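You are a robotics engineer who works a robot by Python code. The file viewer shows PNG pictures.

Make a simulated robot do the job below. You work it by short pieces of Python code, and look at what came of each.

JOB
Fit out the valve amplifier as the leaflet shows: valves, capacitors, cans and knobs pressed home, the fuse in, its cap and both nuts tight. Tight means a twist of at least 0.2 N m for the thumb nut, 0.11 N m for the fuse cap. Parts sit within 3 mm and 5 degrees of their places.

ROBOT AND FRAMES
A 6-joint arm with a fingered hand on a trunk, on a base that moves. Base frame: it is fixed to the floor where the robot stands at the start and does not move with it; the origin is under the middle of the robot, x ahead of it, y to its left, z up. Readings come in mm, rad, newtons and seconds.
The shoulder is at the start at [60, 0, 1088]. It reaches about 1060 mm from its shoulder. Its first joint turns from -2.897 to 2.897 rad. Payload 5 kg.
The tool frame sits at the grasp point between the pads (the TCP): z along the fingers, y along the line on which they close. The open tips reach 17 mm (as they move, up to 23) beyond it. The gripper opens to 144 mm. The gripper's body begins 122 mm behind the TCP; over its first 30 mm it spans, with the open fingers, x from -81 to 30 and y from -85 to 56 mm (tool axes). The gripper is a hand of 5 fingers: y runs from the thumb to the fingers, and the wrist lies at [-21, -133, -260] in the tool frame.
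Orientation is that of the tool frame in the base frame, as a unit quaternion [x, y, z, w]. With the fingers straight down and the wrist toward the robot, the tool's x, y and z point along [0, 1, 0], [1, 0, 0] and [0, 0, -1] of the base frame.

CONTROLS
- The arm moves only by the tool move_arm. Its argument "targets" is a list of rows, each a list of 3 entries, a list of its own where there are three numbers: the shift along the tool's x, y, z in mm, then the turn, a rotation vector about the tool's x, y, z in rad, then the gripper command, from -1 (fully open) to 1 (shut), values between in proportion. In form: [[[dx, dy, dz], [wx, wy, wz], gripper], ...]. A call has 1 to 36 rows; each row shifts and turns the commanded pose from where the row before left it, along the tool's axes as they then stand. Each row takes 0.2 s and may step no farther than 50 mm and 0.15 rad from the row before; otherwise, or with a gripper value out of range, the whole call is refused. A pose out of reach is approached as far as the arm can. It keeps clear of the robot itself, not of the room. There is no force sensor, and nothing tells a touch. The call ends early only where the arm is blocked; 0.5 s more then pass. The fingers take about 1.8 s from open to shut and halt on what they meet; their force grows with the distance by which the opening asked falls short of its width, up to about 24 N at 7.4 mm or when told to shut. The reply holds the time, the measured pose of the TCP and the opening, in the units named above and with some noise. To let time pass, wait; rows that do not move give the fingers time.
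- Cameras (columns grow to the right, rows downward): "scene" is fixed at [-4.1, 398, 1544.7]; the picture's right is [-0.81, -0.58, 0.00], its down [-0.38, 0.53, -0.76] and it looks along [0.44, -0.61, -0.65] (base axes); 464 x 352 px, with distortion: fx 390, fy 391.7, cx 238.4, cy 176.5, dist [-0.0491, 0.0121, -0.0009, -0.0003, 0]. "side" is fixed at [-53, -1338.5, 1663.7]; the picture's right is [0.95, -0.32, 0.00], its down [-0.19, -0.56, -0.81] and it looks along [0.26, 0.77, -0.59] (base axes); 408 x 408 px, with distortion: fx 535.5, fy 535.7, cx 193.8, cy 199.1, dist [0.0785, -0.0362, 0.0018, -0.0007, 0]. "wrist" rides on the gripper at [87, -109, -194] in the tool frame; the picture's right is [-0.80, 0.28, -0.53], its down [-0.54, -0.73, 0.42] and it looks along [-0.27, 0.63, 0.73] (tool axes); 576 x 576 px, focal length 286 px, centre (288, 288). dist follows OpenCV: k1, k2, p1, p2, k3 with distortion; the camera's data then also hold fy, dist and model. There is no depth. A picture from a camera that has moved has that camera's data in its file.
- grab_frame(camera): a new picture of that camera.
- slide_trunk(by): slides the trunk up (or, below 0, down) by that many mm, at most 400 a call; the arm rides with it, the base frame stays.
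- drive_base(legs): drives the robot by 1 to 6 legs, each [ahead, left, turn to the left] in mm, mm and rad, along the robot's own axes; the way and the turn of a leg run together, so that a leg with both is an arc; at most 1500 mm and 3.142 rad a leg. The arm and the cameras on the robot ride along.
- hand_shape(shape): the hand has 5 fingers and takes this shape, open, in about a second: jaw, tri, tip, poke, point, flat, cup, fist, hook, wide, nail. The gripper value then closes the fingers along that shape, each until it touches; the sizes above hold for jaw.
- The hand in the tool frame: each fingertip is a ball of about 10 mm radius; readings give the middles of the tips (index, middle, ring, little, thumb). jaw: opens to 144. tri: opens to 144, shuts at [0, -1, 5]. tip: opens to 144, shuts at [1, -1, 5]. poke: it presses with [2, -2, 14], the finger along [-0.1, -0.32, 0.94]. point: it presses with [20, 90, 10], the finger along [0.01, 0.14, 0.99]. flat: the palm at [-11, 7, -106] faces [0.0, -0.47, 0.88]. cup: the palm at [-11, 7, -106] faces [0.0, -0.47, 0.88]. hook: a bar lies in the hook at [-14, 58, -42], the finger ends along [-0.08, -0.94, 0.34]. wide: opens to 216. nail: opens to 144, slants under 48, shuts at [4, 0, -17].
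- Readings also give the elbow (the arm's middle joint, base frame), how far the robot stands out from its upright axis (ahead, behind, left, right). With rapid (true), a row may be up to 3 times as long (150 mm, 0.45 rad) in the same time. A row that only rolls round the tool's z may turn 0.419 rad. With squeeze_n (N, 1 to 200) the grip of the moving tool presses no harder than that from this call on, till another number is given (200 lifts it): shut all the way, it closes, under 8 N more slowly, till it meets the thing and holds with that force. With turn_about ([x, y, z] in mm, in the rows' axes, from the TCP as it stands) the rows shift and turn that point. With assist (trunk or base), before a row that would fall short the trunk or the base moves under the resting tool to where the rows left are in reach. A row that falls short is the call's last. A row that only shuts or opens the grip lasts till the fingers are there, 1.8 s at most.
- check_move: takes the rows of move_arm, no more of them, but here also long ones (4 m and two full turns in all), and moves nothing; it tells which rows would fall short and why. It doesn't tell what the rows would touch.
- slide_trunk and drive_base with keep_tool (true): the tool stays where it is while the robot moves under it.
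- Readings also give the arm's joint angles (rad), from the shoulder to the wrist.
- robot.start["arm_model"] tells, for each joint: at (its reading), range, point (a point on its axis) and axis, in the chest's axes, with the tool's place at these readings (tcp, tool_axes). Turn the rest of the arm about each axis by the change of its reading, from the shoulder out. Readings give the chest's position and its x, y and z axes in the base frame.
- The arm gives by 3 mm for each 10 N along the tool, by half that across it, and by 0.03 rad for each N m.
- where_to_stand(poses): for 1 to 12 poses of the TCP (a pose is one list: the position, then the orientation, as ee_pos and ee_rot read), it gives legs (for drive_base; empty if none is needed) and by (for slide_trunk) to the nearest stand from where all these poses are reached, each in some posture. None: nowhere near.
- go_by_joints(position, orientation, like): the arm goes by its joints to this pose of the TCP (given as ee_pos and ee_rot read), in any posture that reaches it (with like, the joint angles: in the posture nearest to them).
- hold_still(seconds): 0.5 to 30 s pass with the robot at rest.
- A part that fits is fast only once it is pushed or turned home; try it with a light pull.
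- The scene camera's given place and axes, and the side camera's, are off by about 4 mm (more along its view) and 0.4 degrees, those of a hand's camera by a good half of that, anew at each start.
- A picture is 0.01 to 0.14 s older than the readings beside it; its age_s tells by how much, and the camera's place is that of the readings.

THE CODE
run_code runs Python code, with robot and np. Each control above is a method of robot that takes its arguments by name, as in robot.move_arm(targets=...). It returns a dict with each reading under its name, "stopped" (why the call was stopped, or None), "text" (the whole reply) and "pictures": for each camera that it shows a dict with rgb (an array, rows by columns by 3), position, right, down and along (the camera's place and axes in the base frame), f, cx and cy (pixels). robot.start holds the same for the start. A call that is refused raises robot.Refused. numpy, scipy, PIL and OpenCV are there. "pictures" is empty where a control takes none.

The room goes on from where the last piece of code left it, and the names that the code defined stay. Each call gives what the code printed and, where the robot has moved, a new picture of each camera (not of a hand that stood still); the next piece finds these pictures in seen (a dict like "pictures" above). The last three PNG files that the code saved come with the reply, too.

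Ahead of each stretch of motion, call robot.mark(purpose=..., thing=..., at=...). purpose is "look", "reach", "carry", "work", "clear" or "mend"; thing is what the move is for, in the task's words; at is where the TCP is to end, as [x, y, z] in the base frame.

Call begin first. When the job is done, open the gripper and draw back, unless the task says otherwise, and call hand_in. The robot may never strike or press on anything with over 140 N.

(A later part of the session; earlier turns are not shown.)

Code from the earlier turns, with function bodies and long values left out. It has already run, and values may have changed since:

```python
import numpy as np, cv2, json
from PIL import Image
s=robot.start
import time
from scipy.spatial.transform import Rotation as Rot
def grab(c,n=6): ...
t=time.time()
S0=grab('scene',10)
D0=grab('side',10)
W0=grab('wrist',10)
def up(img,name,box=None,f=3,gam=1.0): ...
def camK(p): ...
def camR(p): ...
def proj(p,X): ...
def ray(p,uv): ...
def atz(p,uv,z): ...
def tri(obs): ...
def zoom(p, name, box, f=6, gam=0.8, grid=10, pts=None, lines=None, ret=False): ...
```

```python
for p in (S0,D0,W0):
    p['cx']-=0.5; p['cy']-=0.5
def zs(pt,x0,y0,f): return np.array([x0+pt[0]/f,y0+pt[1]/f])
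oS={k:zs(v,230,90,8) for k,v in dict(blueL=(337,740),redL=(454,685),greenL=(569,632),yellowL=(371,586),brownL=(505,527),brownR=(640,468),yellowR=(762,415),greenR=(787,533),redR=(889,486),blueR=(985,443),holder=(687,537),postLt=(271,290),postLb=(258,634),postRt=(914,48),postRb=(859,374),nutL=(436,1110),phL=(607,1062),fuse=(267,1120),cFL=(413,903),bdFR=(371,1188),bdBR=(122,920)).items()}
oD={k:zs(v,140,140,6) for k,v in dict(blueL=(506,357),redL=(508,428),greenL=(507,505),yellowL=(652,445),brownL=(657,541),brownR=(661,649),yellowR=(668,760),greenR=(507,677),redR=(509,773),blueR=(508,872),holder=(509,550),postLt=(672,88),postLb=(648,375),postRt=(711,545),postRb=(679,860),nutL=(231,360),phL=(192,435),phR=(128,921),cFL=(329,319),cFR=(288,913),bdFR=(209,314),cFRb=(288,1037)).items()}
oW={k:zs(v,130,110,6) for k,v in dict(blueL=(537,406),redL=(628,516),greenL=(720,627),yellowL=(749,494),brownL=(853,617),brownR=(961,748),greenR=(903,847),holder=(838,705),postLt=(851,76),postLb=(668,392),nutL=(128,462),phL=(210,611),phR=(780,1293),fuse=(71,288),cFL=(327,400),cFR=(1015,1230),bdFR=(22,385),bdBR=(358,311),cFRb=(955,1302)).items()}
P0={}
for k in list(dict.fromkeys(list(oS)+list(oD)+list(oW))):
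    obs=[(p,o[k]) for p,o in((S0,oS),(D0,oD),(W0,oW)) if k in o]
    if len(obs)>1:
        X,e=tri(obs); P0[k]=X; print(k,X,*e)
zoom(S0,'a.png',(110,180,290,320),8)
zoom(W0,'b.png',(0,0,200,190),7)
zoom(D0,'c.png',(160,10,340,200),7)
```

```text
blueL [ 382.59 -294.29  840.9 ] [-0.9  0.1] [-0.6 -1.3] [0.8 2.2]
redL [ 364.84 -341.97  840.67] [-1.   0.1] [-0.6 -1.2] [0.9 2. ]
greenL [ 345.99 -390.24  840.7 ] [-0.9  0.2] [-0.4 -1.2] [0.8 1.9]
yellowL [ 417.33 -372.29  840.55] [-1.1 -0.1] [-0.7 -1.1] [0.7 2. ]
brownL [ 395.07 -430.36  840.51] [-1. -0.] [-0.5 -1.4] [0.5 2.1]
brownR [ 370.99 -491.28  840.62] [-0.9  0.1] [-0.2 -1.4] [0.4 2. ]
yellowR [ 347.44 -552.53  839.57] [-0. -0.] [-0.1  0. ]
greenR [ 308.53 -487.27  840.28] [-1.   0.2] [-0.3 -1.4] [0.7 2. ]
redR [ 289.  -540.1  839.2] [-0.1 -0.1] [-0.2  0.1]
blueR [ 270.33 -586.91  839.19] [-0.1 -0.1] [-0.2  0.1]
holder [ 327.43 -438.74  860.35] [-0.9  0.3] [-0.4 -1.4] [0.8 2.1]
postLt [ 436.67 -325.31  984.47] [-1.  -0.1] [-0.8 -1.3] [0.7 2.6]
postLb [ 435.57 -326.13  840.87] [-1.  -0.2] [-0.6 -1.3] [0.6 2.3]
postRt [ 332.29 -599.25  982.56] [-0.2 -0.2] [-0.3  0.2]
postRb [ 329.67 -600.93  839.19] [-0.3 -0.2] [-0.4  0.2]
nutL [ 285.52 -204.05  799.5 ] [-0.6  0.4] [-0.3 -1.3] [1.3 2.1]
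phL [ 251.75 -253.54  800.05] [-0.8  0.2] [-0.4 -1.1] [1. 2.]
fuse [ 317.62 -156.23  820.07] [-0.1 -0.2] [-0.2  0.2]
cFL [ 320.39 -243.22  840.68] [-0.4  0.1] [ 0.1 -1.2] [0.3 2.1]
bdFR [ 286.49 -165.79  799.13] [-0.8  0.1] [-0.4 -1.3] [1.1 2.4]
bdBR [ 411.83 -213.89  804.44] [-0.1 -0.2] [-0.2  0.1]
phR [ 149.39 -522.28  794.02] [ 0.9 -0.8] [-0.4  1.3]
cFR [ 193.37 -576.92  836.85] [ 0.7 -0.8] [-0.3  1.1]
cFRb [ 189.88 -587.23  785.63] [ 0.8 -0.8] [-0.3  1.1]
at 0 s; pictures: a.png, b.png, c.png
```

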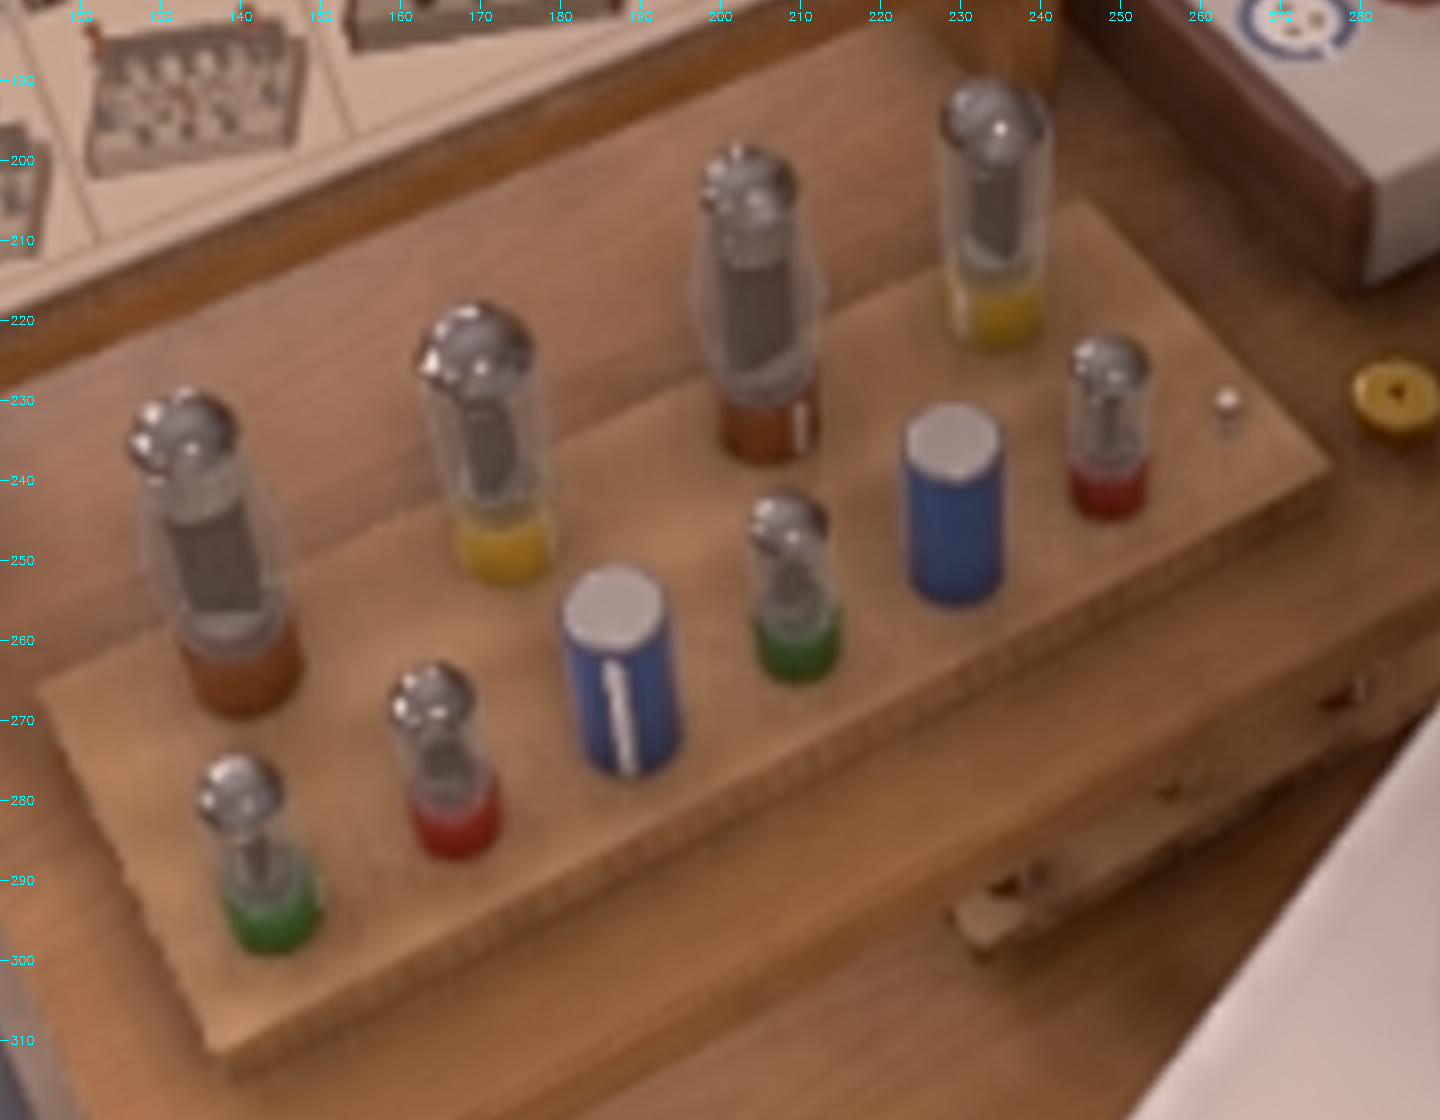

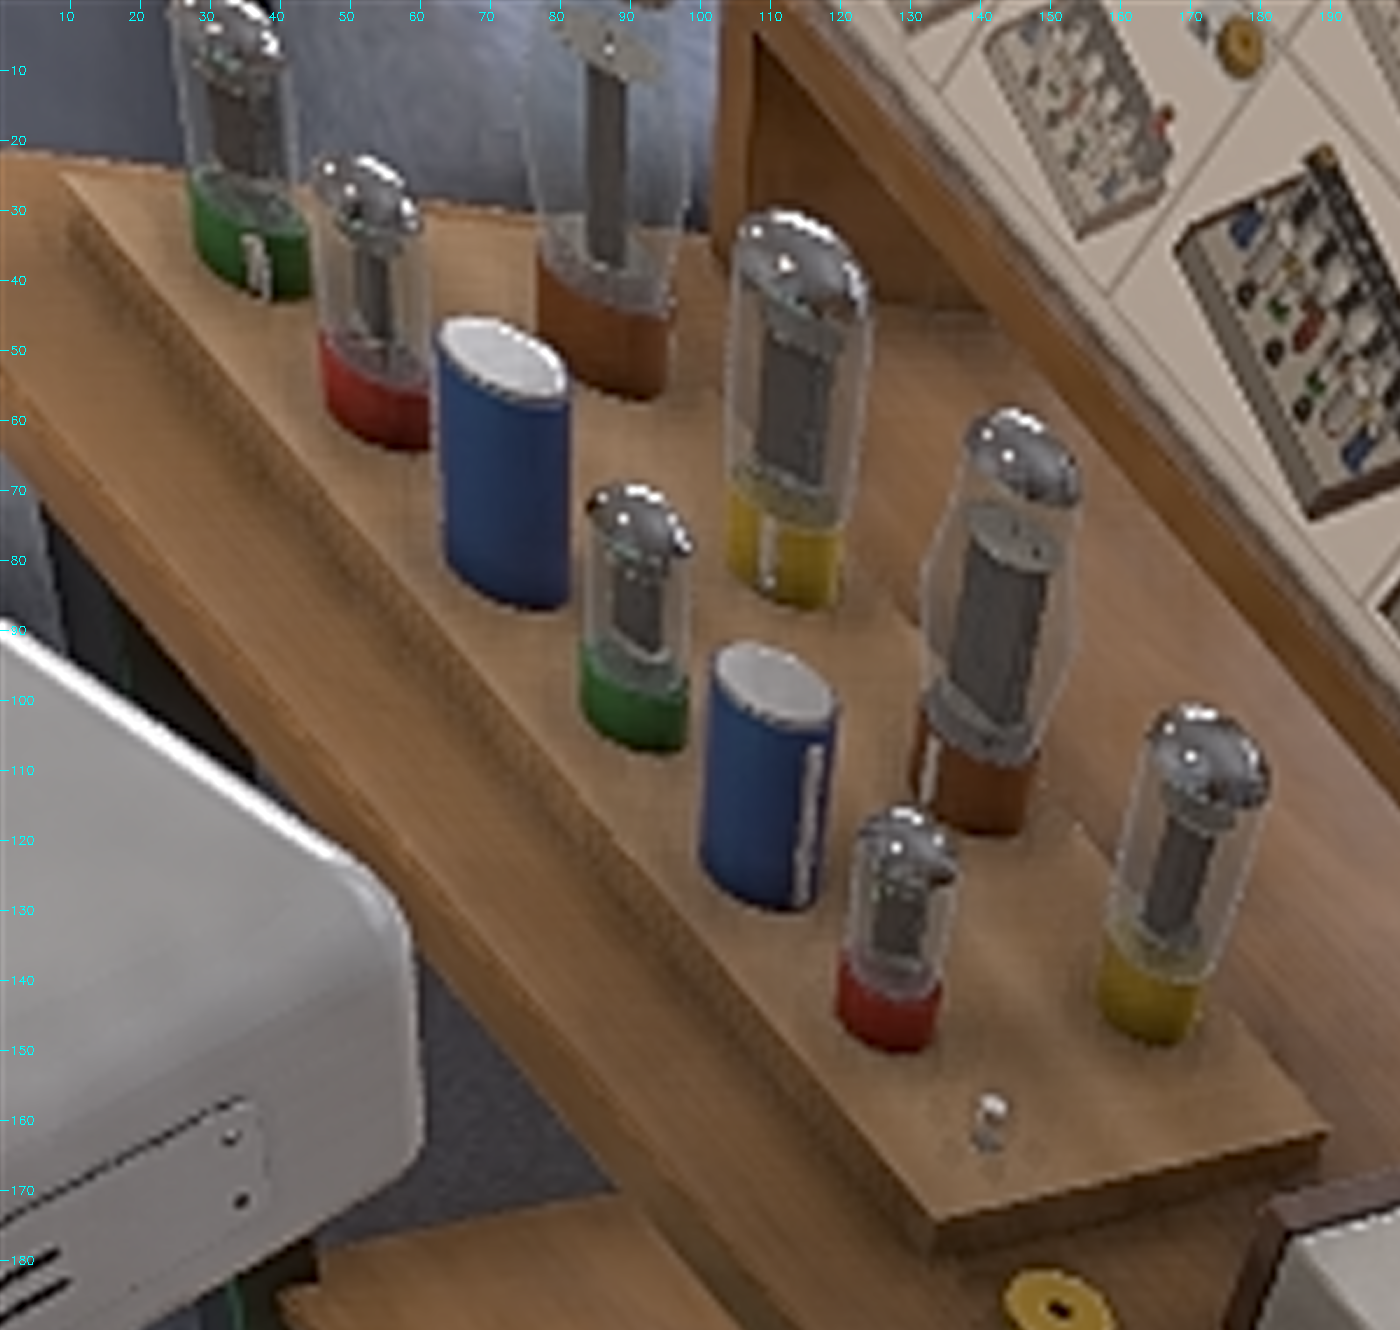

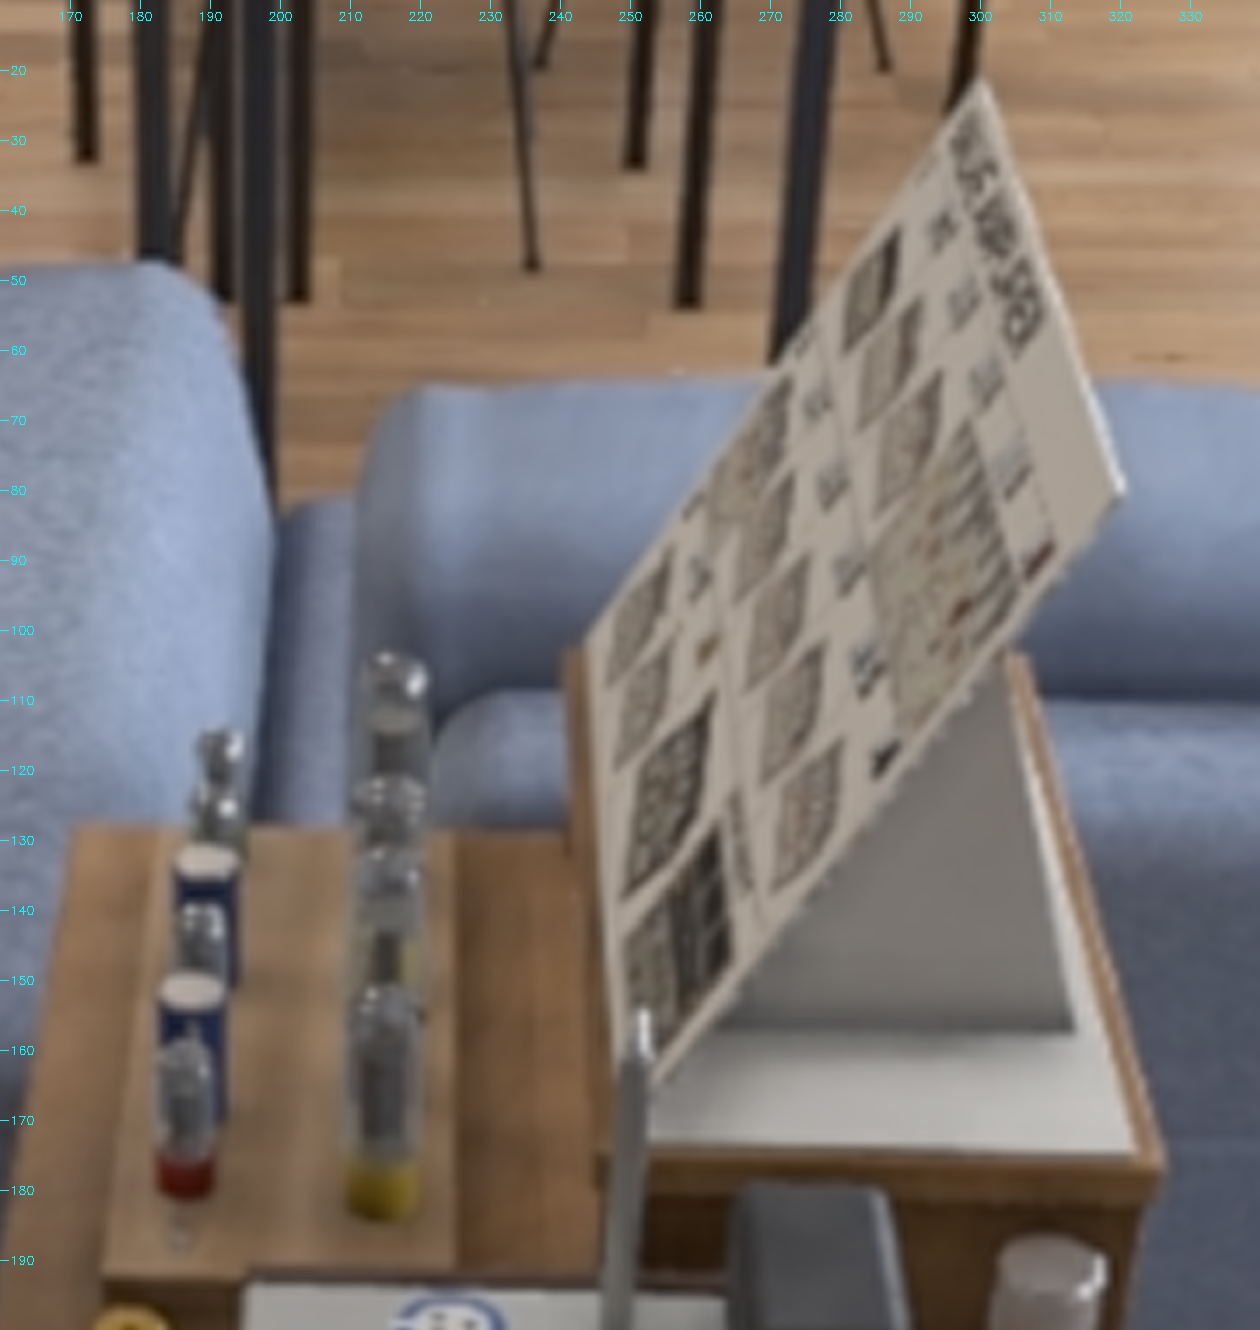

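```python
am=robot.start['arm_model']
Q0=np.array(am['at']); QR=np.array(am['range']); JP=np.array(am['point']); JA=np.array(am['axis'])
for i in range(7):
    n=np.linalg.norm(JA[i]); 
    if n>0: JA[i]/=n
TCP0=np.array(am['tcp']); TA=np.array(am['tool_axes']).T
u_,_,vt_=np.linalg.svd(TA); TA=u_@vt_
def rod(a,t):
    K=np.array([[0,-a[2],a[1]],[a[2],0,-a[0]],[-a[1],a[0],0]]); return np.eye(3)+np.sin(t)*K+(1-np.cos(t))*K@K
def fk(q,full=False):
    R=np.eye(3); t=np.zeros(3); pts=[]; axs=[]
    for i in range(7):
        pts.append(R@JP[i]+t); axs.append(R@JA[i])
        if i==2: continue
        Ri=rod(JA[i],q[i]-Q0[i]); t=t+R@(JP[i]-Ri@JP[i]); R=R@Ri
    if full: return R@TCP0+t,R@TA,np.array(pts),np.array(axs)
    return R@TCP0+t,R@TA
for q4 in (0.035,0.3,0.6,1,1.6,2,2.3,2.565):
    q=Q0.copy(); q[3]=q4; p,R,pts,ax=fk(q,True); print(q4,np.linalg.norm(pts[5]-pts[1]))
tops=dict(brown1=((186,440),None),yellow1=((476,357),(800,268)),brown2=((750,190),(1022,458)),yellow2=((993,124),(1207,757)),
 green1=((240,795),(230,30)),red1=((432,703),(367,196)),blue1=((615,607),(503,358)),green2=((790,526),(639,526)),blue2=((954,440),(775,684)),red2=((1110,370),(905,848)))
for k,(a,b) in tops.items():
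    if b is None: continue
    X,e=tri([(S0,zs(a,110,180,8)),(W0,zs(b,0,0,7))]); P0[k]=X; print(k,X,*e)
for k,a,b in [('bdFL',(213,1047),(62,174))]:
    X,e=tri([(S0,zs(a,110,180,8)),(W0,zs(b,0,0,7))]); P0[k]=X; print(k,X,*e)
P0['brown1']=atz(S0,zs(tops['brown1'][0],110,180,8),P0['brown2'][2]); print(P0['brown1'])
for k,a,b in [('lfTL',(62,318),(982,80)),('lfTR',(1105,45),(1122,490)),('lfBL',(372,1103),(587,640)),('lfBR',(1303,717),(640,1110))]:
    X,e=tri([(S0,np.array([25-.5+(a[0]+.5)/6,45-.5+(a[1]+.5)/6])),(D0,zs(b,160,10,7))]); P0[k]=X; print(k,X,*e)
C0=(P0['blueL']+P0['blueR'])/2; U=(P0['blueR']-P0['blueL']); U[2]=0; U/=np.linalg.norm(U); V=np.array([-U[1],U[0],0])
print(C0,U,V,np.degrees(np.arctan2(V[1],V[0])))
for k,X in P0.items(): print(k,np.array([(X-C0)@U,(X-C0)@V,X[2]]))
zoom(D0,'a.png',(0,0,170,230),6)
zoom(W0,'b.png',(200,180,576,576),3,grid=50)
```

```text
0.035 765.2183821724718
0.3 767.1330748373182
0.6 753.1667534827877
1 708.4980357961537
1.6 589.8220147200824
2 481.01504380246587
2.3 386.9932663877405
2.565 297.2602066353427
yellow1 [464.3    9.44 894.67] [-0.2 -0.6] [-0.6  0.4]
brown2 [432.28 -73.6  912.12] [-0.2 -0.7] [-0.7  0.5]
yellow2 [ 402.74 -151.42  894.22] [-0.2 -0.6] [-0.6  0.4]
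green1 [431.32 138.   864.52] [-0.2 -0.6] [-0.6  0.3]
red1 [411.69  87.72 863.95] [-0.2 -0.6] [-0.7  0.4]
blue1 [391.97  36.69 865.1 ] [-0.1 -0.3] [-0.3  0.2]
green2 [372.12 -13.74 863.67] [-0.2 -0.4] [-0.5  0.3]
blue2 [352.87 -64.28 864.88] [-0.1 -0.3] [-0.4  0.2]
red2 [ 333.04 -113.57  863.06] [-0.2 -0.4] [-0.5  0.3]
bdFL [416.09 175.02 806.38] [0. 0.] [ 0. -0.]
[492.34  87.78 912.12]
lfTL [ 752.11   67.87 1146.74] [-0.3 -0.5] [-0.2  0.4]
lfTR [ 601.59 -318.4  1145.57] [-0.3 -0.6] [-0.4  0.6]
lfBL [612.79 124.26 887.42] [-0.3 -0.3] [-0.2  0.2]
lfBR [ 464.81 -264.14  892.3 ] [-1.7 -1.9] [-2.   1.6]
[ 326.46 -440.6   840.05] [-0.36 -0.93  0.  ] [ 0.93 -0.36  0.  ] -20.98901297169118
blueL [-156.71   -0.    840.9 ]
redL [-105.84    0.5   840.67]
greenL [-54.01   0.2  840.7 ]
yellowL [-96.32  60.38 840.55]
brownL [-34.14  60.39 840.51]
brownR [ 31.36  59.73 840.62]
yellowR [ 96.99  59.68 839.57]
greenR [ 50.    -0.02 840.28]
redR [106.31   0.66 839.2 ]
blueR [156.71  -0.   839.19]
holder [ -2.09   0.24 860.35]
postLt [-147.12   61.61  984.47]
postLb [-145.96   60.87  840.87]
postRt [146.03  62.27 982.56]
postRb [148.54  60.42 839.19]
nutL [-206.18 -122.95  799.5 ]
phL [-147.89 -136.75  800.05]
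fuse [-262.34 -110.11  820.07]
cFL [-182.11  -76.37  840.68]
bdFR [-242.26 -135.75  799.13]
bdBR [-242.24   -1.49  804.44]
phR [ 139.69 -136.06  794.02]
cFR [174.95 -75.43 836.85]
cFRb [185.83 -74.99 785.63]
yellow1 [-469.55  -32.51  894.67]
brown2 [-380.55  -32.65  912.12]
yellow2 [-297.31  -32.36  894.22]
green1 [-577.77 -109.34  864.52]
red1 [-523.79 -109.66  863.95]
blue1 [-469.09 -109.8   865.1 ]
green2 [-414.89 -110.26  863.67]
blue2 [-360.81 -110.14  864.88]
red2 [-307.69 -110.99  863.06]
bdFL [-606.88 -136.83  806.38]
brown1 [-552.74  -34.39  912.12]
lfTL [-627.2   215.28 1146.74]
lfTR [-212.64  213.1  1145.57]
lfBL [-629.94   65.    887.42]
lfBR [-214.31   65.97  892.3 ]
at 0 s; pictures: a.png, b.png
```

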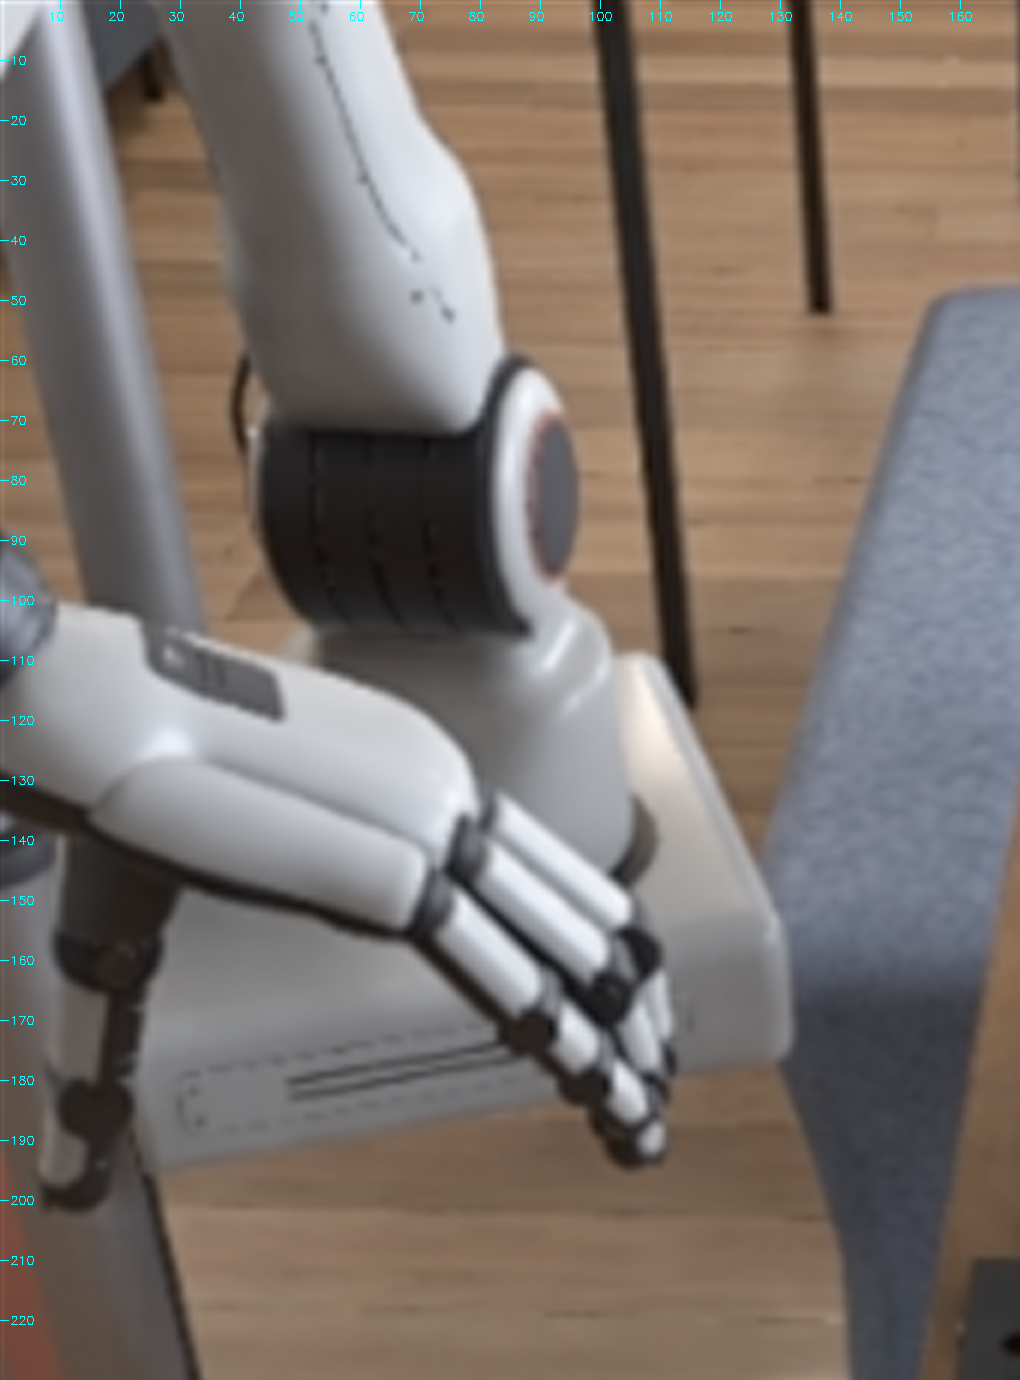

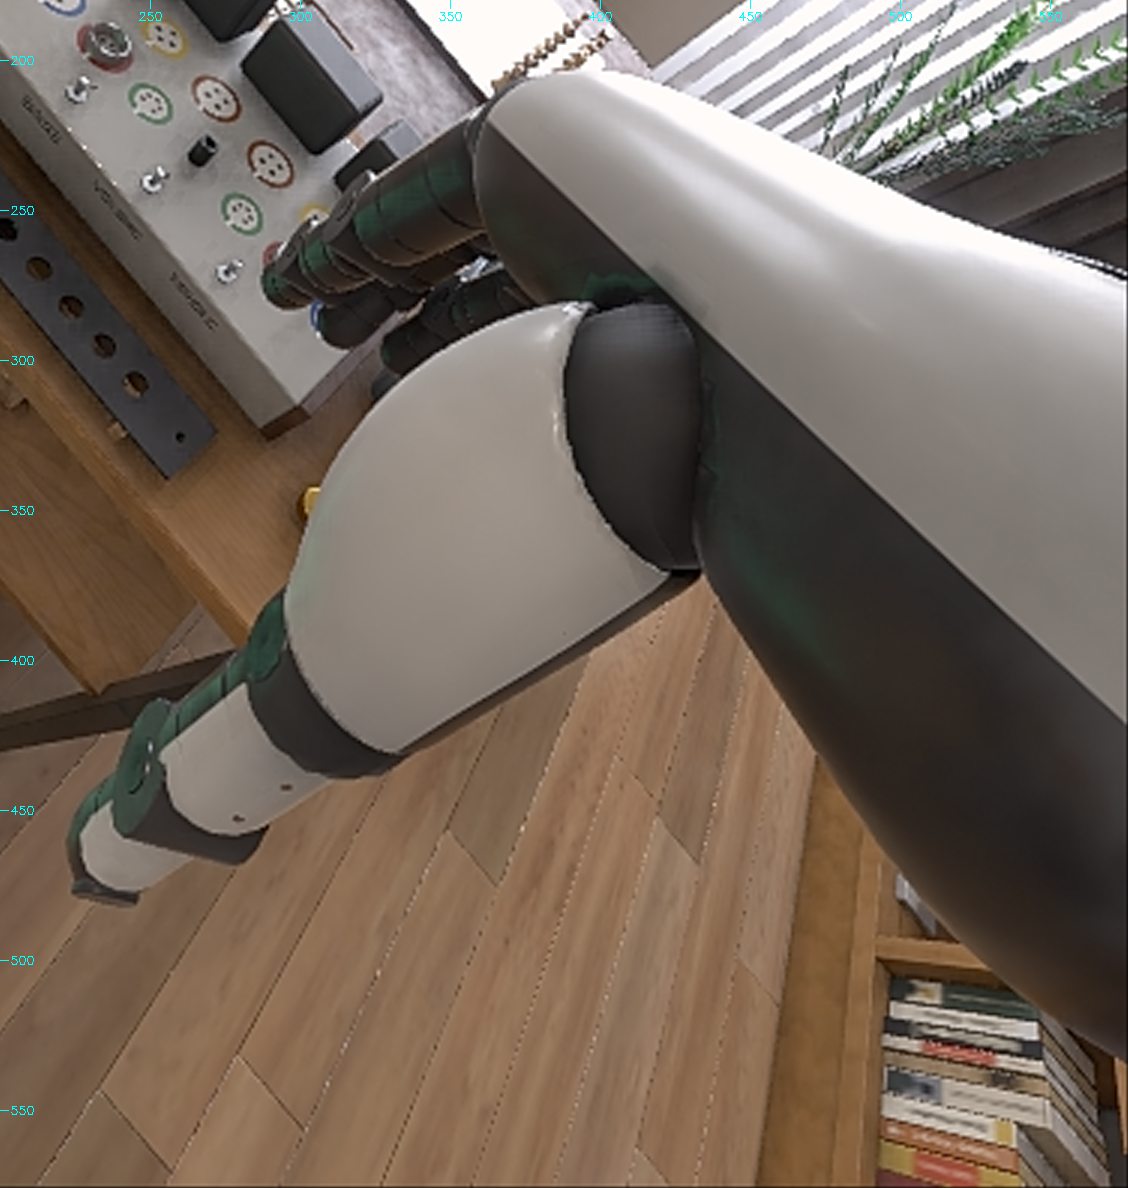

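```python
def T2B(u,v,z): return np.array([C0[0],C0[1],0])+u*U+v*V+np.array([0,0,z])
def B2T(X):
    X=np.array(X,float); return np.stack([(X-C0)@U,(X-C0)@V,X[...,2]],-1)
def cylhit(p,uv,c,r):
    d=ray(p,uv)[0]; o=p['position']; a=d[:2]@d[:2]; w=o[:2]-c[:2]; b=2*w@d[:2]; cc=w@w-r*r
    disc=max(b*b-4*a*cc,0); t=(-b-np.sqrt(disc))/(2*a); X=o+t*d
    return np.degrees(np.arctan2(X[1]-c[1],X[0]-c[0])),X[2]
def wrap(a): return (a+180)%360-180
def width(p,a,b,c):
    # width of a vertical cylinder at c from two silhouette pixels
    o=p['position']; r=[]
    for uv in(a,b):
        d=ray(p,uv)[0][:2]; d=d/np.linalg.norm(d); w=c[:2]-o[:2]; r.append(d[0]*w[1]-d[1]*w[0])
    return np.array([abs(r[0]-r[1]),(r[0]+r[1])/2])
for k,a,b in [('blue2',(709,680),(839,700)),('brown2',(914,760),(1036,790)),('yellow1',(727,530),(840,560)),('green2',(581,690),(688,710)),('red2',(838,990),(940,1010))]:
    print(k,width(W0,zs(a,0,0,7),zs(b,0,0,7),P0[k]))
print('bulb',width(W0,zs((921,590),0,0,7),zs((1078,630),0,0,7),P0['brown2']),width(W0,zs((965,440),0,0,7),zs((1081,480),0,0,7),P0['brown2']),width(W0,zs((730,280),0,0,7),zs((871,330),0,0,7),P0['yellow1']),width(W0,zs((586,540),0,0,7),zs((692,570),0,0,7),P0['green2']))
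for k,p,uv,r in [('brown2',W0,zs((930,770),0,0,7),15),('brown2',S0,zs((800,428),110,180,8),15),('yellow1',W0,zs((768,552),0,0,7),13),('yellow2',S0,zs((960,310),110,180,8),13),('green1',W0,zs((256,265),0,0,7),12),('blue1',S0,zs((621,715),110,180,8),14),('blue2',W0,zs((810,820),0,0,7),14),('brown1',W0,zs((672,330),0,0,7),15)]:
    a,z=cylhit(p,uv,P0[k],r); print(k,round(a),round(z),'turn needed',round(wrap(159-a)))
zt=786
for k,uv,z in [('canL',(1020,305),zt+68),('canR',(1057,402),zt+68),('canRb',(1041,541),zt),('knob1',(1059,666),zt+20),('knob2',(1056,813),zt+20),('knob3',(1101,959),zt+20),('nutR',(254,1150),zt+12),('cap',(372,1305),zt+28),('capb',(371,1362),zt),('trayBL',(625,1032),zt+45),('trayFL',(660,1408),zt+45),
   ('tr3FLb',(797,893),840),('tr3FRb',(950,897),840),('shaft1',(378,455),840),('shaft2',(373,578),840),('shaft3',(367,720),840)]:
    X=atz(D0,zs(uv,140,140,6),z); P0[k]=X; print(k,X,B2T(X))
X,e=tri([(S0,zs((80,338),230,90,8)),(D0,zs((1057,402),140,140,6))]); print(B2T(X),e)
X,e=tri([(S0,zs((648,238),230,90,8)),(D0,zs((788,600),140,140,6))]); print('tr3 top FL',B2T(X),e)
X,e=tri([(W0,zs((415,1140),0,0,7)),(S0,np.array([925/3,742/3]))]); print('platform corner',X,e)
```

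```text
blue2 [28.53  0.55]
brown2 [32.66  3.27]
yellow1 [29.11  2.93]
green2 [24.55  1.12]
red2 [24.68  2.49]
bulb [39.34  2.19] [27.86  1.45] [33.51  1.99] [23.05  1.02]
brown2 173 821 turn needed -14
brown2 173 818 turn needed -14
yellow1 -152 822 turn needed -49
yellow2 73 819 turn needed 86
green1 -132 816 turn needed -69
blue1 128 835 turn needed 31
blue2 -95 836 turn needed -106
brown1 -55 826 turn needed -146
canL [ 600.41 -352.03  854.  ] [-180.82  224.05  854.  ]
canR [ 580.95 -419.27  854.  ] [-111.07  229.97  854.  ]
canRb [ 578.96 -427.43  786.  ] [-102.73  231.03  786.  ]
knob1 [ 532.96 -519.72  806.  ] [ -0.1  221.14 806.  ]
knob2 [ 490.81 -592.69  806.  ] [ 83.13 207.92 806.  ]
knob3 [ 469.33 -663.1   806.  ] [156.57 213.09 806.  ]
nutR [ 157.7  -643.12  798.  ] [249.53 -85.02 798.  ]
cap [ 170.63 -726.63  814.  ] [322.87 -43.03 814.  ]
capb [ 170.45 -726.98  786.  ] [323.27 -43.08 786.  ]
trayBL [ 284.32 -661.77  831.  ] [221.59  39.88 831.  ]
trayFL [ 236.17 -801.16  831.  ] [368.98  44.85 831.  ]
tr3FLb [ 363.26 -629.12  840.  ] [162.83 101.88 840.  ]
tr3FRb [ 413.33 -647.66  840.  ] [162.21 155.28 840.  ]
shaft1 [ 306.75 -346.32  840.  ] [-80.96 -52.17 840.  ]
shaft2 [ 278.53 -420.27  840.  ] [ -1.81 -52.03 840.  ]
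shaft3 [ 249.08 -497.16  840.  ] [ 80.53 -51.98 840.  ]
[-107.48  228.47  855.86] [array([-0.2, -0.2]), array([-0.3,  0.3])]
tr3 top FL [ 72.18 104.1  900.79] [array([1., 1.]), array([ 1.6, -1.1])]
platform corner [ 174.2  -122.2   873.62] [array([ 7.8, -4.6]), array([3.3, 5. ])]
at 0 s; pictures: none, as the robot has not moved
```

```python
ANG0=np.degrees(np.arctan2(V[1],V[0]))
def Rdown(phi):
    th=np.radians(phi+ANG0)
    y=np.array([np.cos(th),np.sin(th),0]); z=np.array([0,0,-1.]); return np.stack([np.cross(y,z),y,z],1)
IDX=[0,1,3,4,5,6]
def ik(p,R,q,chest=np.array([-1.3,-0.5,1087.5]),head=0.,it=40):
    Rc=rod(np.array([0,0,1.]),head); p=Rc.T@(p-chest); R=Rc.T@R; q=q.copy()
    for _ in range(it):
        pp,RR,pts,ax=fk(q,True)
        e=np.r_[p-pp,300*Rot.from_matrix(R@RR.T).as_rotvec()]
        if np.linalg.norm(e)<0.05: break
        J=np.array([np.r_[np.cross(ax[i],pp-pts[i]),300*ax[i]] for i in IDX]).T
        d=np.linalg.solve(J.T@J+25*np.eye(6),J.T@e); m=np.abs(d).max()
        if m>0.3: d*=0.3/m
        q[IDX]+=d
    return q,np.linalg.norm(e)
def margin(q): return min(np.min(q[IDX]-QR[IDX,0]),np.min(QR[IDX,1]-q[IDX]))
def ikpath(p0,phi0,p1,phi1,q,n=12,**kw):
    for s_ in np.linspace(0,1,n): q,e=ik(p0+(p1-p0)*s_,Rdown(phi0+(phi1-phi0)*s_),q,**kw)
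    return q,e
pS=np.array(robot.start['ee_pos'])
for name,p in [('chassis',T2B(0,0,900)),('brown2',T2B(-380,-33,900)),('green2',T2B(-415,-110,860))]:
    q1,e=ikpath(pS,21,T2B(0,0,1000),0,Q0); q1,e=ikpath(T2B(0,0,1000),0,p,0,q1)
    print(name)
    out={}
    for sg in(1,-1):
        q=q1
        for phi in range(0,sg*271,sg*15):
            q,e=ik(p,Rdown(phi),q); out[phi]=(q,e)
    for phi in sorted(out):
        if phi%30==0: print(phi,out[phi][0][IDX],round(margin(out[phi][0]),2),round(out[phi][1],1))
```

```text
chassis
-270 [ 1.18  0.67  1.45 -0.16  1.85  3.19] -0.18 0.0
-240 [ 1.07  0.74  1.32 -0.5   2.08  2.73] 0.27 0.0
-210 [ 0.97  0.74  1.33 -0.78  2.12  2.34] 0.66 0.0
-180 [ 0.87  0.66  1.47 -0.93  1.95  2.09] 0.91 0.0
-150 [ 0.79  0.52  1.69 -1.01  1.64  1.92] 0.87 0.0
-120 [ 0.76  0.36  1.94 -1.1   1.26  1.79] 0.63 0.0
-90 [ 0.81  0.21  2.16 -1.18  0.84  1.64] 0.41 0.0
-60 [ 0.95  0.11  2.28 -1.16  0.36  1.34] 0.28 0.0
-30 [ 1.13  0.12  2.28  0.84  0.21 -1.13] 0.29 0.0
0 [ 1.26  0.23  2.13  0.84  0.68 -1.88] 0.43 0.0
30 [ 1.29  0.38  1.91  0.52  1.11 -2.28] 0.66 0.0
60 [ 1.26  0.54  1.66  0.19  1.51 -2.67] 0.33 0.0
90 [ 1.18  0.67  1.45 -0.16  1.85 -3.1 ] -0.1 0.0
120 [ 1.07  0.74  1.32 -0.5   2.08 -3.55] -0.55 0.0
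150 [ 0.97  0.74  1.33 -0.78  2.12 -3.94] -0.94 0.0
180 [ 0.87  0.66  1.47 -0.93  1.95 -4.19] -1.19 0.0
210 [ 0.79  0.52  1.69 -1.01  1.64 -4.36] -1.36 0.0
240 [ 0.76  0.36  1.94 -1.1   1.26 -4.49] -1.49 0.0
270 [ 0.81  0.21  2.16 -1.18  0.84 -4.64] -1.64 0.0
brown2
-270 [0.54 0.15 2.24 0.42 1.22 3.71] -0.71 0.0
-240 [0.46 0.29 2.05 0.11 1.5  3.37] -0.37 0.0
-210 [ 0.34  0.38  1.92 -0.2   1.71  3.03] -0.03 0.0
-180 [ 0.2   0.41  1.87 -0.47  1.82  2.7 ] 0.31 0.0
-150 [ 0.06  0.38  1.91 -0.69  1.79  2.42] 0.59 0.0
-120 [-0.06  0.29  2.04 -0.86  1.64  2.2 ] 0.52 0.0
-90 [-0.14  0.15  2.23 -1.    1.4   2.04] 0.34 0.0
-60 [-0.16 -0.02  2.43 -1.14  1.09  1.88] 0.13 0.0
-30 [-0.06 -0.19  2.61 -1.25  0.68  1.66] -0.04 0.0
0 [ 0.19 -0.28  2.69 -0.87  0.16  0.92] -0.12 0.0
30 [ 0.45 -0.2   2.62  1.03  0.45 -1.73] -0.05 0.0
60 [ 0.56 -0.02  2.44  0.75  0.88 -2.22] 0.12 0.0
90 [ 0.54  0.15  2.24  0.42  1.22 -2.57] 0.33 0.0
120 [ 0.46  0.29  2.05  0.11  1.5  -2.91] 0.09 0.0
150 [ 0.34  0.38  1.92 -0.2   1.71 -3.25] -0.25 0.0
180 [ 0.2   0.41  1.87 -0.47  1.82 -3.59] -0.58 0.0
210 [ 0.06  0.38  1.91 -0.69  1.79 -3.87] -0.87 0.0
240 [-0.06  0.29  2.04 -0.86  1.64 -4.08] -1.08 0.0
270 [-0.14  0.15  2.23 -1.    1.4  -4.25] -1.24 0.0
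green2
-270 [0.47 0.06 2.49 0.6  1.05 3.65] -0.65 0.0
-240 [0.38 0.2  2.31 0.26 1.29 3.39] -0.39 0.0
-210 [ 0.25  0.29  2.17 -0.04  1.48  3.12] -0.12 0.0
-180 [ 0.09  0.33  2.11 -0.3   1.59  2.85] 0.15 0.0
-150 [-0.06  0.32  2.12 -0.53  1.6   2.6 ] 0.4 0.0
-120 [-0.21  0.26  2.22 -0.73  1.51  2.41] 0.35 0.0
-90 [-0.33  0.15  2.38 -0.91  1.33  2.25] 0.19 0.0
-60 [-0.4  -0.01  2.57 -1.11  1.1   2.12] -0.0 0.0
-30 [-0.34 -0.2   2.76 -1.33  0.79  1.97] -0.2 0.0
0 [-0.08 -0.36  2.89 -1.58  0.3   1.79] -0.32 0.0
30 [ 0.29 -0.31  2.85 -1.51 -0.31  1.3 ] -0.29 0.0
60 [ 0.48 -0.13  2.69 -1.77 -0.74  1.18] -0.13 0.0
90 [ 0.47  0.05  2.49 -1.98 -1.05  1.07] 0.07 0.0
120 [ 0.38  0.19  2.31 -2.16 -1.29  0.97] 0.25 0.0
150 [ 0.25  0.29  2.17 -2.32 -1.48  0.83] 0.39 0.0
180 [ 0.09  0.33  2.11 -2.5  -1.59  0.65] 0.36 0.0
210 [-0.06  0.32  2.13 -2.73 -1.6   0.41] 0.14 0.0
240 [-0.21  0.26  2.22 -2.99 -1.5   0.14] -0.13 0.0
270 [-0.33  0.15  2.38 -3.3  -1.33 -0.14] -0.44 0.0
at 0 s; pictures: none, as the robot has not moved
```

```python
def sweep(p,chest,head=0.,lo=-255,hi=105,step=15):
    # start from a regular posture
    az=np.arctan2(p[1]-chest[1],p[0]-chest[0]-60)-head
    q=np.array([0.85-az-1.0+0.15,0.2,0,1.9,0.5,1.1,-2.2]); q[0]=-az+0.3
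    phs=np.degrees(az+head)-ANG0+70
    q,e=ik(p,Rdown(phs),q,chest,head,100)
    out={}
    for sg in(1,-1):
        qq=q.copy(); ph=int(round(phs/5))*5
        while lo<=ph<=hi+60:
            qq,e=ik(p,Rdown(ph),qq,chest,head); out[ph]=(qq.copy(),e); ph+=5*sg
    return out
for ch in ([0,0,1087-150],[0,0,1087-250],[-150,0,1087-100],[-150,-100,1087-150]):
    print('chest',ch)
    for name,p in [('chassis',T2B(0,0,900)),('brown1',T2B(-553,-33,900)),('yellow2',T2B(-297,-33,890)),('green2',T2B(-415,-110,860)),('red2',T2B(-307,-110,860)),('knob3',T2B(156,213,800)),('cap',T2B(323,-43,805))]:
        o=sweep(p,np.array(ch,float)); ok=[ph for ph in sorted(o) if margin(o[ph][0])>0.08 and o[ph][1]<1]
        Q=np.array([o[ph][0] for ph in sorted(o)])
        gaps=[(a,b) for a,b in zip(ok[:-1],ok[1:]) if b-a>5]
        print(' ',name,ok[0],ok[-1],gaps,'min|q6|',round(np.abs(Q[:,5]).min(),2),'q2',Q[:,1].min().round(2),'q4max',Q[:,3].max().round(2))
def quat(R): return Rot.from_matrix(R).as_quat()
poses=[list(T2B(-380,-33,900))+list(quat(Rdown(0))),list(T2B(-415,-110,860))+list(quat(Rdown(0))),list(T2B(-415,-110,860))+list(quat(Rdown(-90))),list(T2B(0,0,900))+list(quat(Rdown(-60))),list(T2B(156,213,800))+list(quat(Rdown(0))),list(T2B(323,-43,805))+list(quat(Rdown(0)))]
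poses=[[float(x) for x in p] for p in poses]
print(robot.where_to_stand(poses=poses))
```

```text
chest [0, 0, 937]
  chassis -255 75 [] min|q6| 0.58 q2 -0.14 q4max 2.13
  brown1 -185 145 [] min|q6| 0.61 q2 -0.36 q4max 2.32
  yellow2 -220 105 [(-30, 5)] min|q6| 0.66 q2 -0.58 q4max 2.5
  green2 -195 125 [(-50, 70)] min|q6| 0.7 q2 -0.79 q4max 2.69
  red2 -220 105 [(-80, 55)] min|q6| 0.74 q2 -0.87 q4max 2.72
  knob3 -120 30 [] min|q6| 0.6 q2 0.68 q4max 1.3
  cap -160 20 [] min|q6| 0.52 q2 0.55 q4max 1.5
chest [0, 0, 837]
  chassis -170 70 [] min|q6| 0.88 q2 -0.2 q4max 1.94
  brown1 -110 140 [] min|q6| 0.92 q2 -0.41 q4max 2.12
  yellow2 -230 105 [(-195, -165)] min|q6| 0.97 q2 -0.62 q4max 2.28
  green2 -205 120 [] min|q6| 1.01 q2 -0.83 q4max 2.46
  red2 -230 100 [] min|q6| 1.05 q2 -0.89 q4max 2.48
  knob3 -110 20 [] min|q6| 0.84 q2 0.61 q4max 1.16
  cap -150 10 [] min|q6| 0.77 q2 0.47 q4max 1.37
chest [-150, 0, 987]
  chassis -175 85 [] min|q6| 0.47 q2 0.16 q4max 1.93
  brown1 -125 140 [] min|q6| 0.46 q2 0.12 q4max 1.98
  yellow2 -215 115 [] min|q6| 0.4 q2 -0.07 q4max 2.22
  green2 -195 130 [] min|q6| 0.3 q2 -0.17 q4max 2.4
  red2 -205 115 [] min|q6| 0.31 q2 -0.24 q4max 2.47
  knob3 -75 0 [] min|q6| 0.77 q2 1.05 q4max 0.79
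  cap -140 20 [] min|q6| 0.49 q2 0.71 q4max 1.37
chest [-150, -100, 937]
  chassis -240 95 [(-220, -180)] min|q6| 0.58 q2 -0.07 q4max 2.07
  brown1 -95 150 [] min|q6| 0.61 q2 0.13 q4max 1.84
  yellow2 -205 125 [] min|q6| 0.56 q2 -0.19 q4max 2.21
  green2 -185 145 [] min|q6| 0.47 q2 -0.23 q4max 2.32
  red2 -195 130 [] min|q6| 0.5 q2 -0.37 q4max 2.44
  knob3 -100 35 [] min|q6| 0.63 q2 0.72 q4max 1.23
  cap -175 60 [] min|q6| 0.43 q2 0.4 q4max 1.72
{'stopped': None, 'text': 'legs: [[-75.0, -150.0, 0.0]]\nby: 0.0', 'legs': [[-75.0, -150.0, 0.0]], 'by': 0.0, 'pictures': {}}
at 0 s; pictures: scene, wrist, side
```

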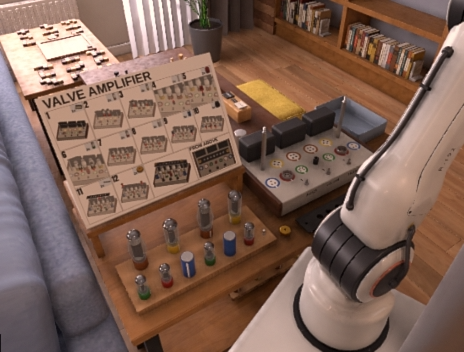

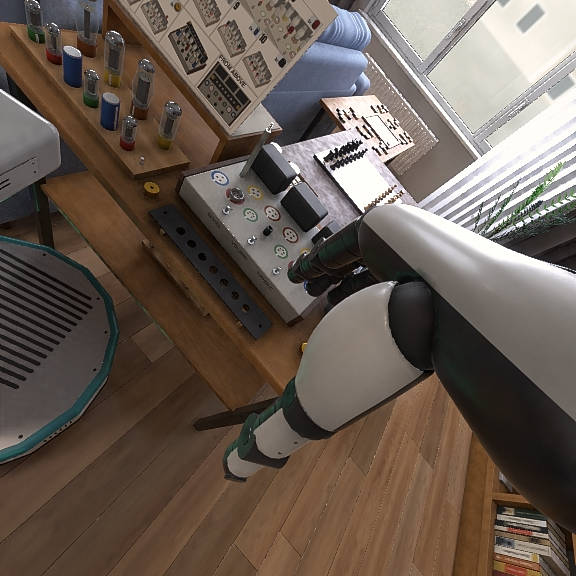

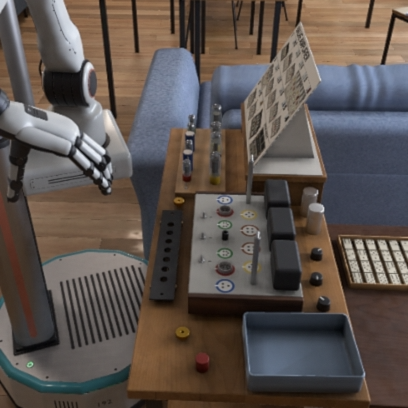

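```python
for ch in ([-75,-150,940],[-75,-200,940],[-100,-200,970],[-75,-200,900]):
    print('chest',ch,B2T(np.array(ch,float)))
    for name,p in [('chassis',T2B(0,0,900)),('blueR',T2B(157,0,890)),('nutR',T2B(147,60,975)),('brown1',T2B(-553,-33,900)),('brown1up',T2B(-553,-33,1000)),('green1',T2B(-578,-110,860)),('green2',T2B(-415,-110,860)),('red2',T2B(-307,-110,860)),('nutL',T2B(-206,-123,800)),('plate',T2B(0,-136,800)),('knob3',T2B(156,213,800)),('cap',T2B(323,-43,805))]:
        o=sweep(p,np.array(ch,float)); ok=[ph for ph in sorted(o) if margin(o[ph][0])>0.08 and o[ph][1]<1]
        Q=np.array([o[ph][0] for ph in sorted(o)])
        gaps=[(a,b) for a,b in zip(ok[:-1],ok[1:]) if b-a>5]
        print(' ',name,ok[0],ok[-1],gaps,'min|q6|',round(np.abs(Q[:,5]).min(),2),'q2',Q[:,1].min().round(2),'q4max',Q[:,3].max().round(2))
poses2=poses+[[float(x) for x in list(T2B(-307,-170,860))+list(quat(Rdown(0)))],[float(x) for x in list(T2B(-200,-170,860))+list(quat(Rdown(0)))],[float(x) for x in list(T2B(156,213,800))+list(quat(Rdown(-120)))]]
print(robot.where_to_stand(poses=poses2))
```

```text
chest [-75, -150, 940] [-127.52 -478.91  940.  ]
  chassis -240 90 [] min|q6| 0.6 q2 -0.33 q4max 2.31
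  blueR -255 75 [] min|q6| 0.54 q2 -0.1 q4max 2.13
  nutR -160 75 [] min|q6| 0.8 q2 -0.04 q4max 1.86
  brown1 -105 155 [] min|q6| 0.58 q2 -0.01 q4max 2.01
  brown1up -80 155 [] min|q6| 0.87 q2 -0.07 q4max 1.82
  green1 -165 165 [] min|q6| 0.45 q2 -0.05 q4max 2.15
  green2 -175 150 [] min|q6| 0.5 q2 -0.41 q4max 2.48
  red2 -190 135 [(-30, 65)] min|q6| 0.59 q2 -0.63 q4max 2.61
  nutL -200 115 [(-75, 80)] min|q6| 0.47 q2 -0.73 q4max 2.82
  plate -240 80 [(-110, 35)] min|q6| 0.41 q2 -0.63 q4max 2.77
  knob3 -140 70 [] min|q6| 0.45 q2 0.48 q4max 1.63
  cap -255 60 [(-255, -215)] min|q6| 0.34 q2 0.23 q4max 1.98
chest [-75, -200, 940] [ -80.84 -461.    940.  ]
  chassis -235 95 [] min|q6| 0.63 q2 -0.43 q4max 2.39
  blueR -250 80 [] min|q6| 0.55 q2 -0.22 q4max 2.24
  nutR -165 80 [] min|q6| 0.79 q2 -0.15 q4max 1.97
  brown1 -175 160 [(-170, -95)] min|q6| 0.59 q2 0.05 q4max 1.94
  brown1up -70 155 [] min|q6| 0.87 q2 -0.01 q4max 1.75
  green1 -165 165 [] min|q6| 0.46 q2 0.03 q4max 2.07
  green2 -170 155 [] min|q6| 0.48 q2 -0.35 q4max 2.43
  red2 -180 145 [(-20, 70)] min|q6| 0.58 q2 -0.6 q4max 2.6
  nutL -190 125 [(-70, 90)] min|q6| 0.48 q2 -0.75 q4max 2.83
  plate -230 85 [(-115, 55)] min|q6| 0.52 q2 -0.82 q4max 2.86
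  knob3 -155 90 [] min|q6| 0.4 q2 0.39 q4max 1.76
  cap -255 65 [] min|q6| 0.3 q2 0.11 q4max 2.13
chest [-100, -200, 970] [ -71.88 -484.34  970.  ]
  chassis -230 100 [] min|q6| 0.51 q2 -0.33 q4max 2.39
  blueR -250 80 [] min|q6| 0.45 q2 -0.14 q4max 2.25
  nutR -170 85 [] min|q6| 0.71 q2 -0.09 q4max 1.98
  brown1 -95 160 [] min|q6| 0.52 q2 0.14 q4max 1.91
  brown1up -75 155 [] min|q6| 0.8 q2 0.06 q4max 1.75
  green1 -165 165 [] min|q6| 0.39 q2 0.12 q4max 2.04
  green2 -170 155 [] min|q6| 0.37 q2 -0.23 q4max 2.41
  red2 -180 145 [(-15, 65)] min|q6| 0.42 q2 -0.46 q4max 2.59
  nutL -190 125 [(-65, 85)] min|q6| 0.27 q2 -0.55 q4max 2.81
  plate -225 85 [(-110, 55)] min|q6| 0.31 q2 -0.63 q4max 2.86
  knob3 -145 85 [] min|q6| 0.35 q2 0.47 q4max 1.72
  cap -255 65 [] min|q6| 0.22 q2 0.18 q4max 2.12
chest [-75, -200, 900] [ -80.84 -461.    900.  ]
  chassis -235 95 [] min|q6| 0.75 q2 -0.46 q4max 2.31
  blueR -255 75 [] min|q6| 0.67 q2 -0.26 q4max 2.18
  nutR -155 80 [] min|q6| 0.91 q2 -0.16 q4max 1.88
  brown1 -180 160 [(-180, -85)] min|q6| 0.7 q2 0.02 q4max 1.87
  brown1up -60 155 [] min|q6| 0.99 q2 -0.01 q4max 1.66
  green1 -165 165 [(-155, -95)] min|q6| 0.58 q2 -0.02 q4max 2.01
  green2 -170 155 [] min|q6| 0.61 q2 -0.4 q4max 2.36
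  red2 -185 145 [(0, 50)] min|q6| 0.72 q2 -0.64 q4max 2.52
  nutL -195 125 [(-60, 85)] min|q6| 0.65 q2 -0.82 q4max 2.76
  plate -235 85 [(-105, 45)] min|q6| 0.69 q2 -0.88 q4max 2.78
  knob3 -150 85 [] min|q6| 0.5 q2 0.34 q4max 1.72
  cap -255 65 [] min|q6| 0.42 q2 0.05 q4max 2.09
{'stopped': None, 'text': 'legs: [[-75.0, -300.0, 0.0], [0.0, 0.0, -0.262]]\nby: -200.0', 'legs': [[-75.0, -300.0, 0.0], [0.0, 0.0, -0.262]], 'by': -200.0, 'pictures': {}}
at 0 s; pictures: scene, wrist, side
```

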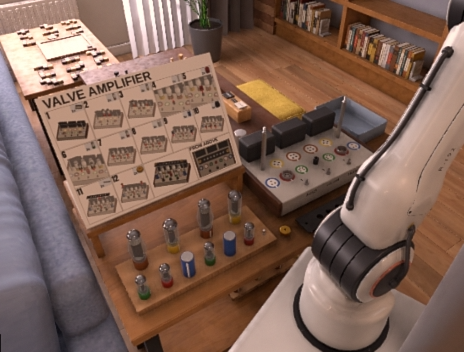

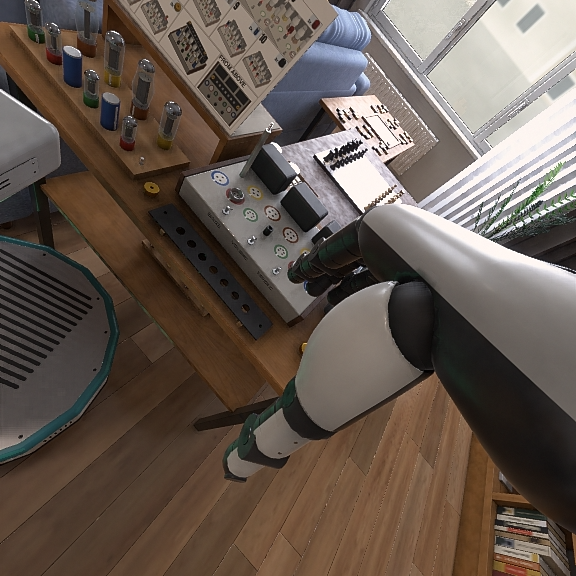

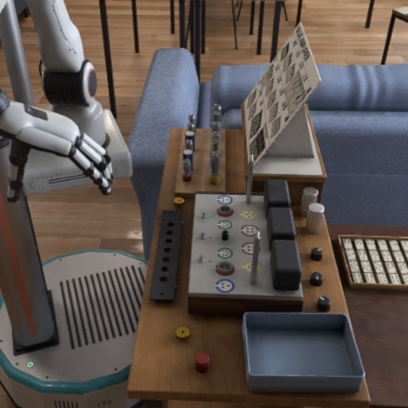

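```python
LOG=[]
def show(r):
    for k in ('stopped','time_s','ee_pos','grip_width','fingertips','joint angles','chest position','robot x, y, heading'):
        if k in r: print(k,r[k],end='; ')
    print()
def mark(purpose,thing,at): robot.mark(purpose=purpose,thing=thing,at=[float(round(x,1)) for x in at])
mark('reach','brown valve',T2B(-380,-33,903))
r=robot.hand_shape(shape='tri'); LOG.append(r); show(r); print(r['ee_rot'])
D1=grab('side',2); W1=grab('wrist',3)
zoom(D1,'a.png',(0,80,170,230),7)
zoom(W1,'b.png',(200,180,576,576),3,grid=50)
```

```text
stopped None; time_s 0.9; ee_pos [-29.8, -460.1, 1079.8]; grip_width 142.3; fingertips [[11.4, 81.1, 4.2], [-12.8, 81.8, 5.9], [-36.2, -9.7, -76.6], [-51.6, -13.7, -80.4], [-0.4, -83.3, 3.2]]; joint angles [2.004, 0.244, 0.0, 1.62, -0.045, 1.927, -2.71]; chest position [-1.4, -0.5, 1087.5]; robot x, y, heading [-3.3, -3.6, 0.002]; 
[0.708, 0.706, 0.001, -0.001]
at 1 s; pictures: scene, wrist, side, a.png, b.png
```

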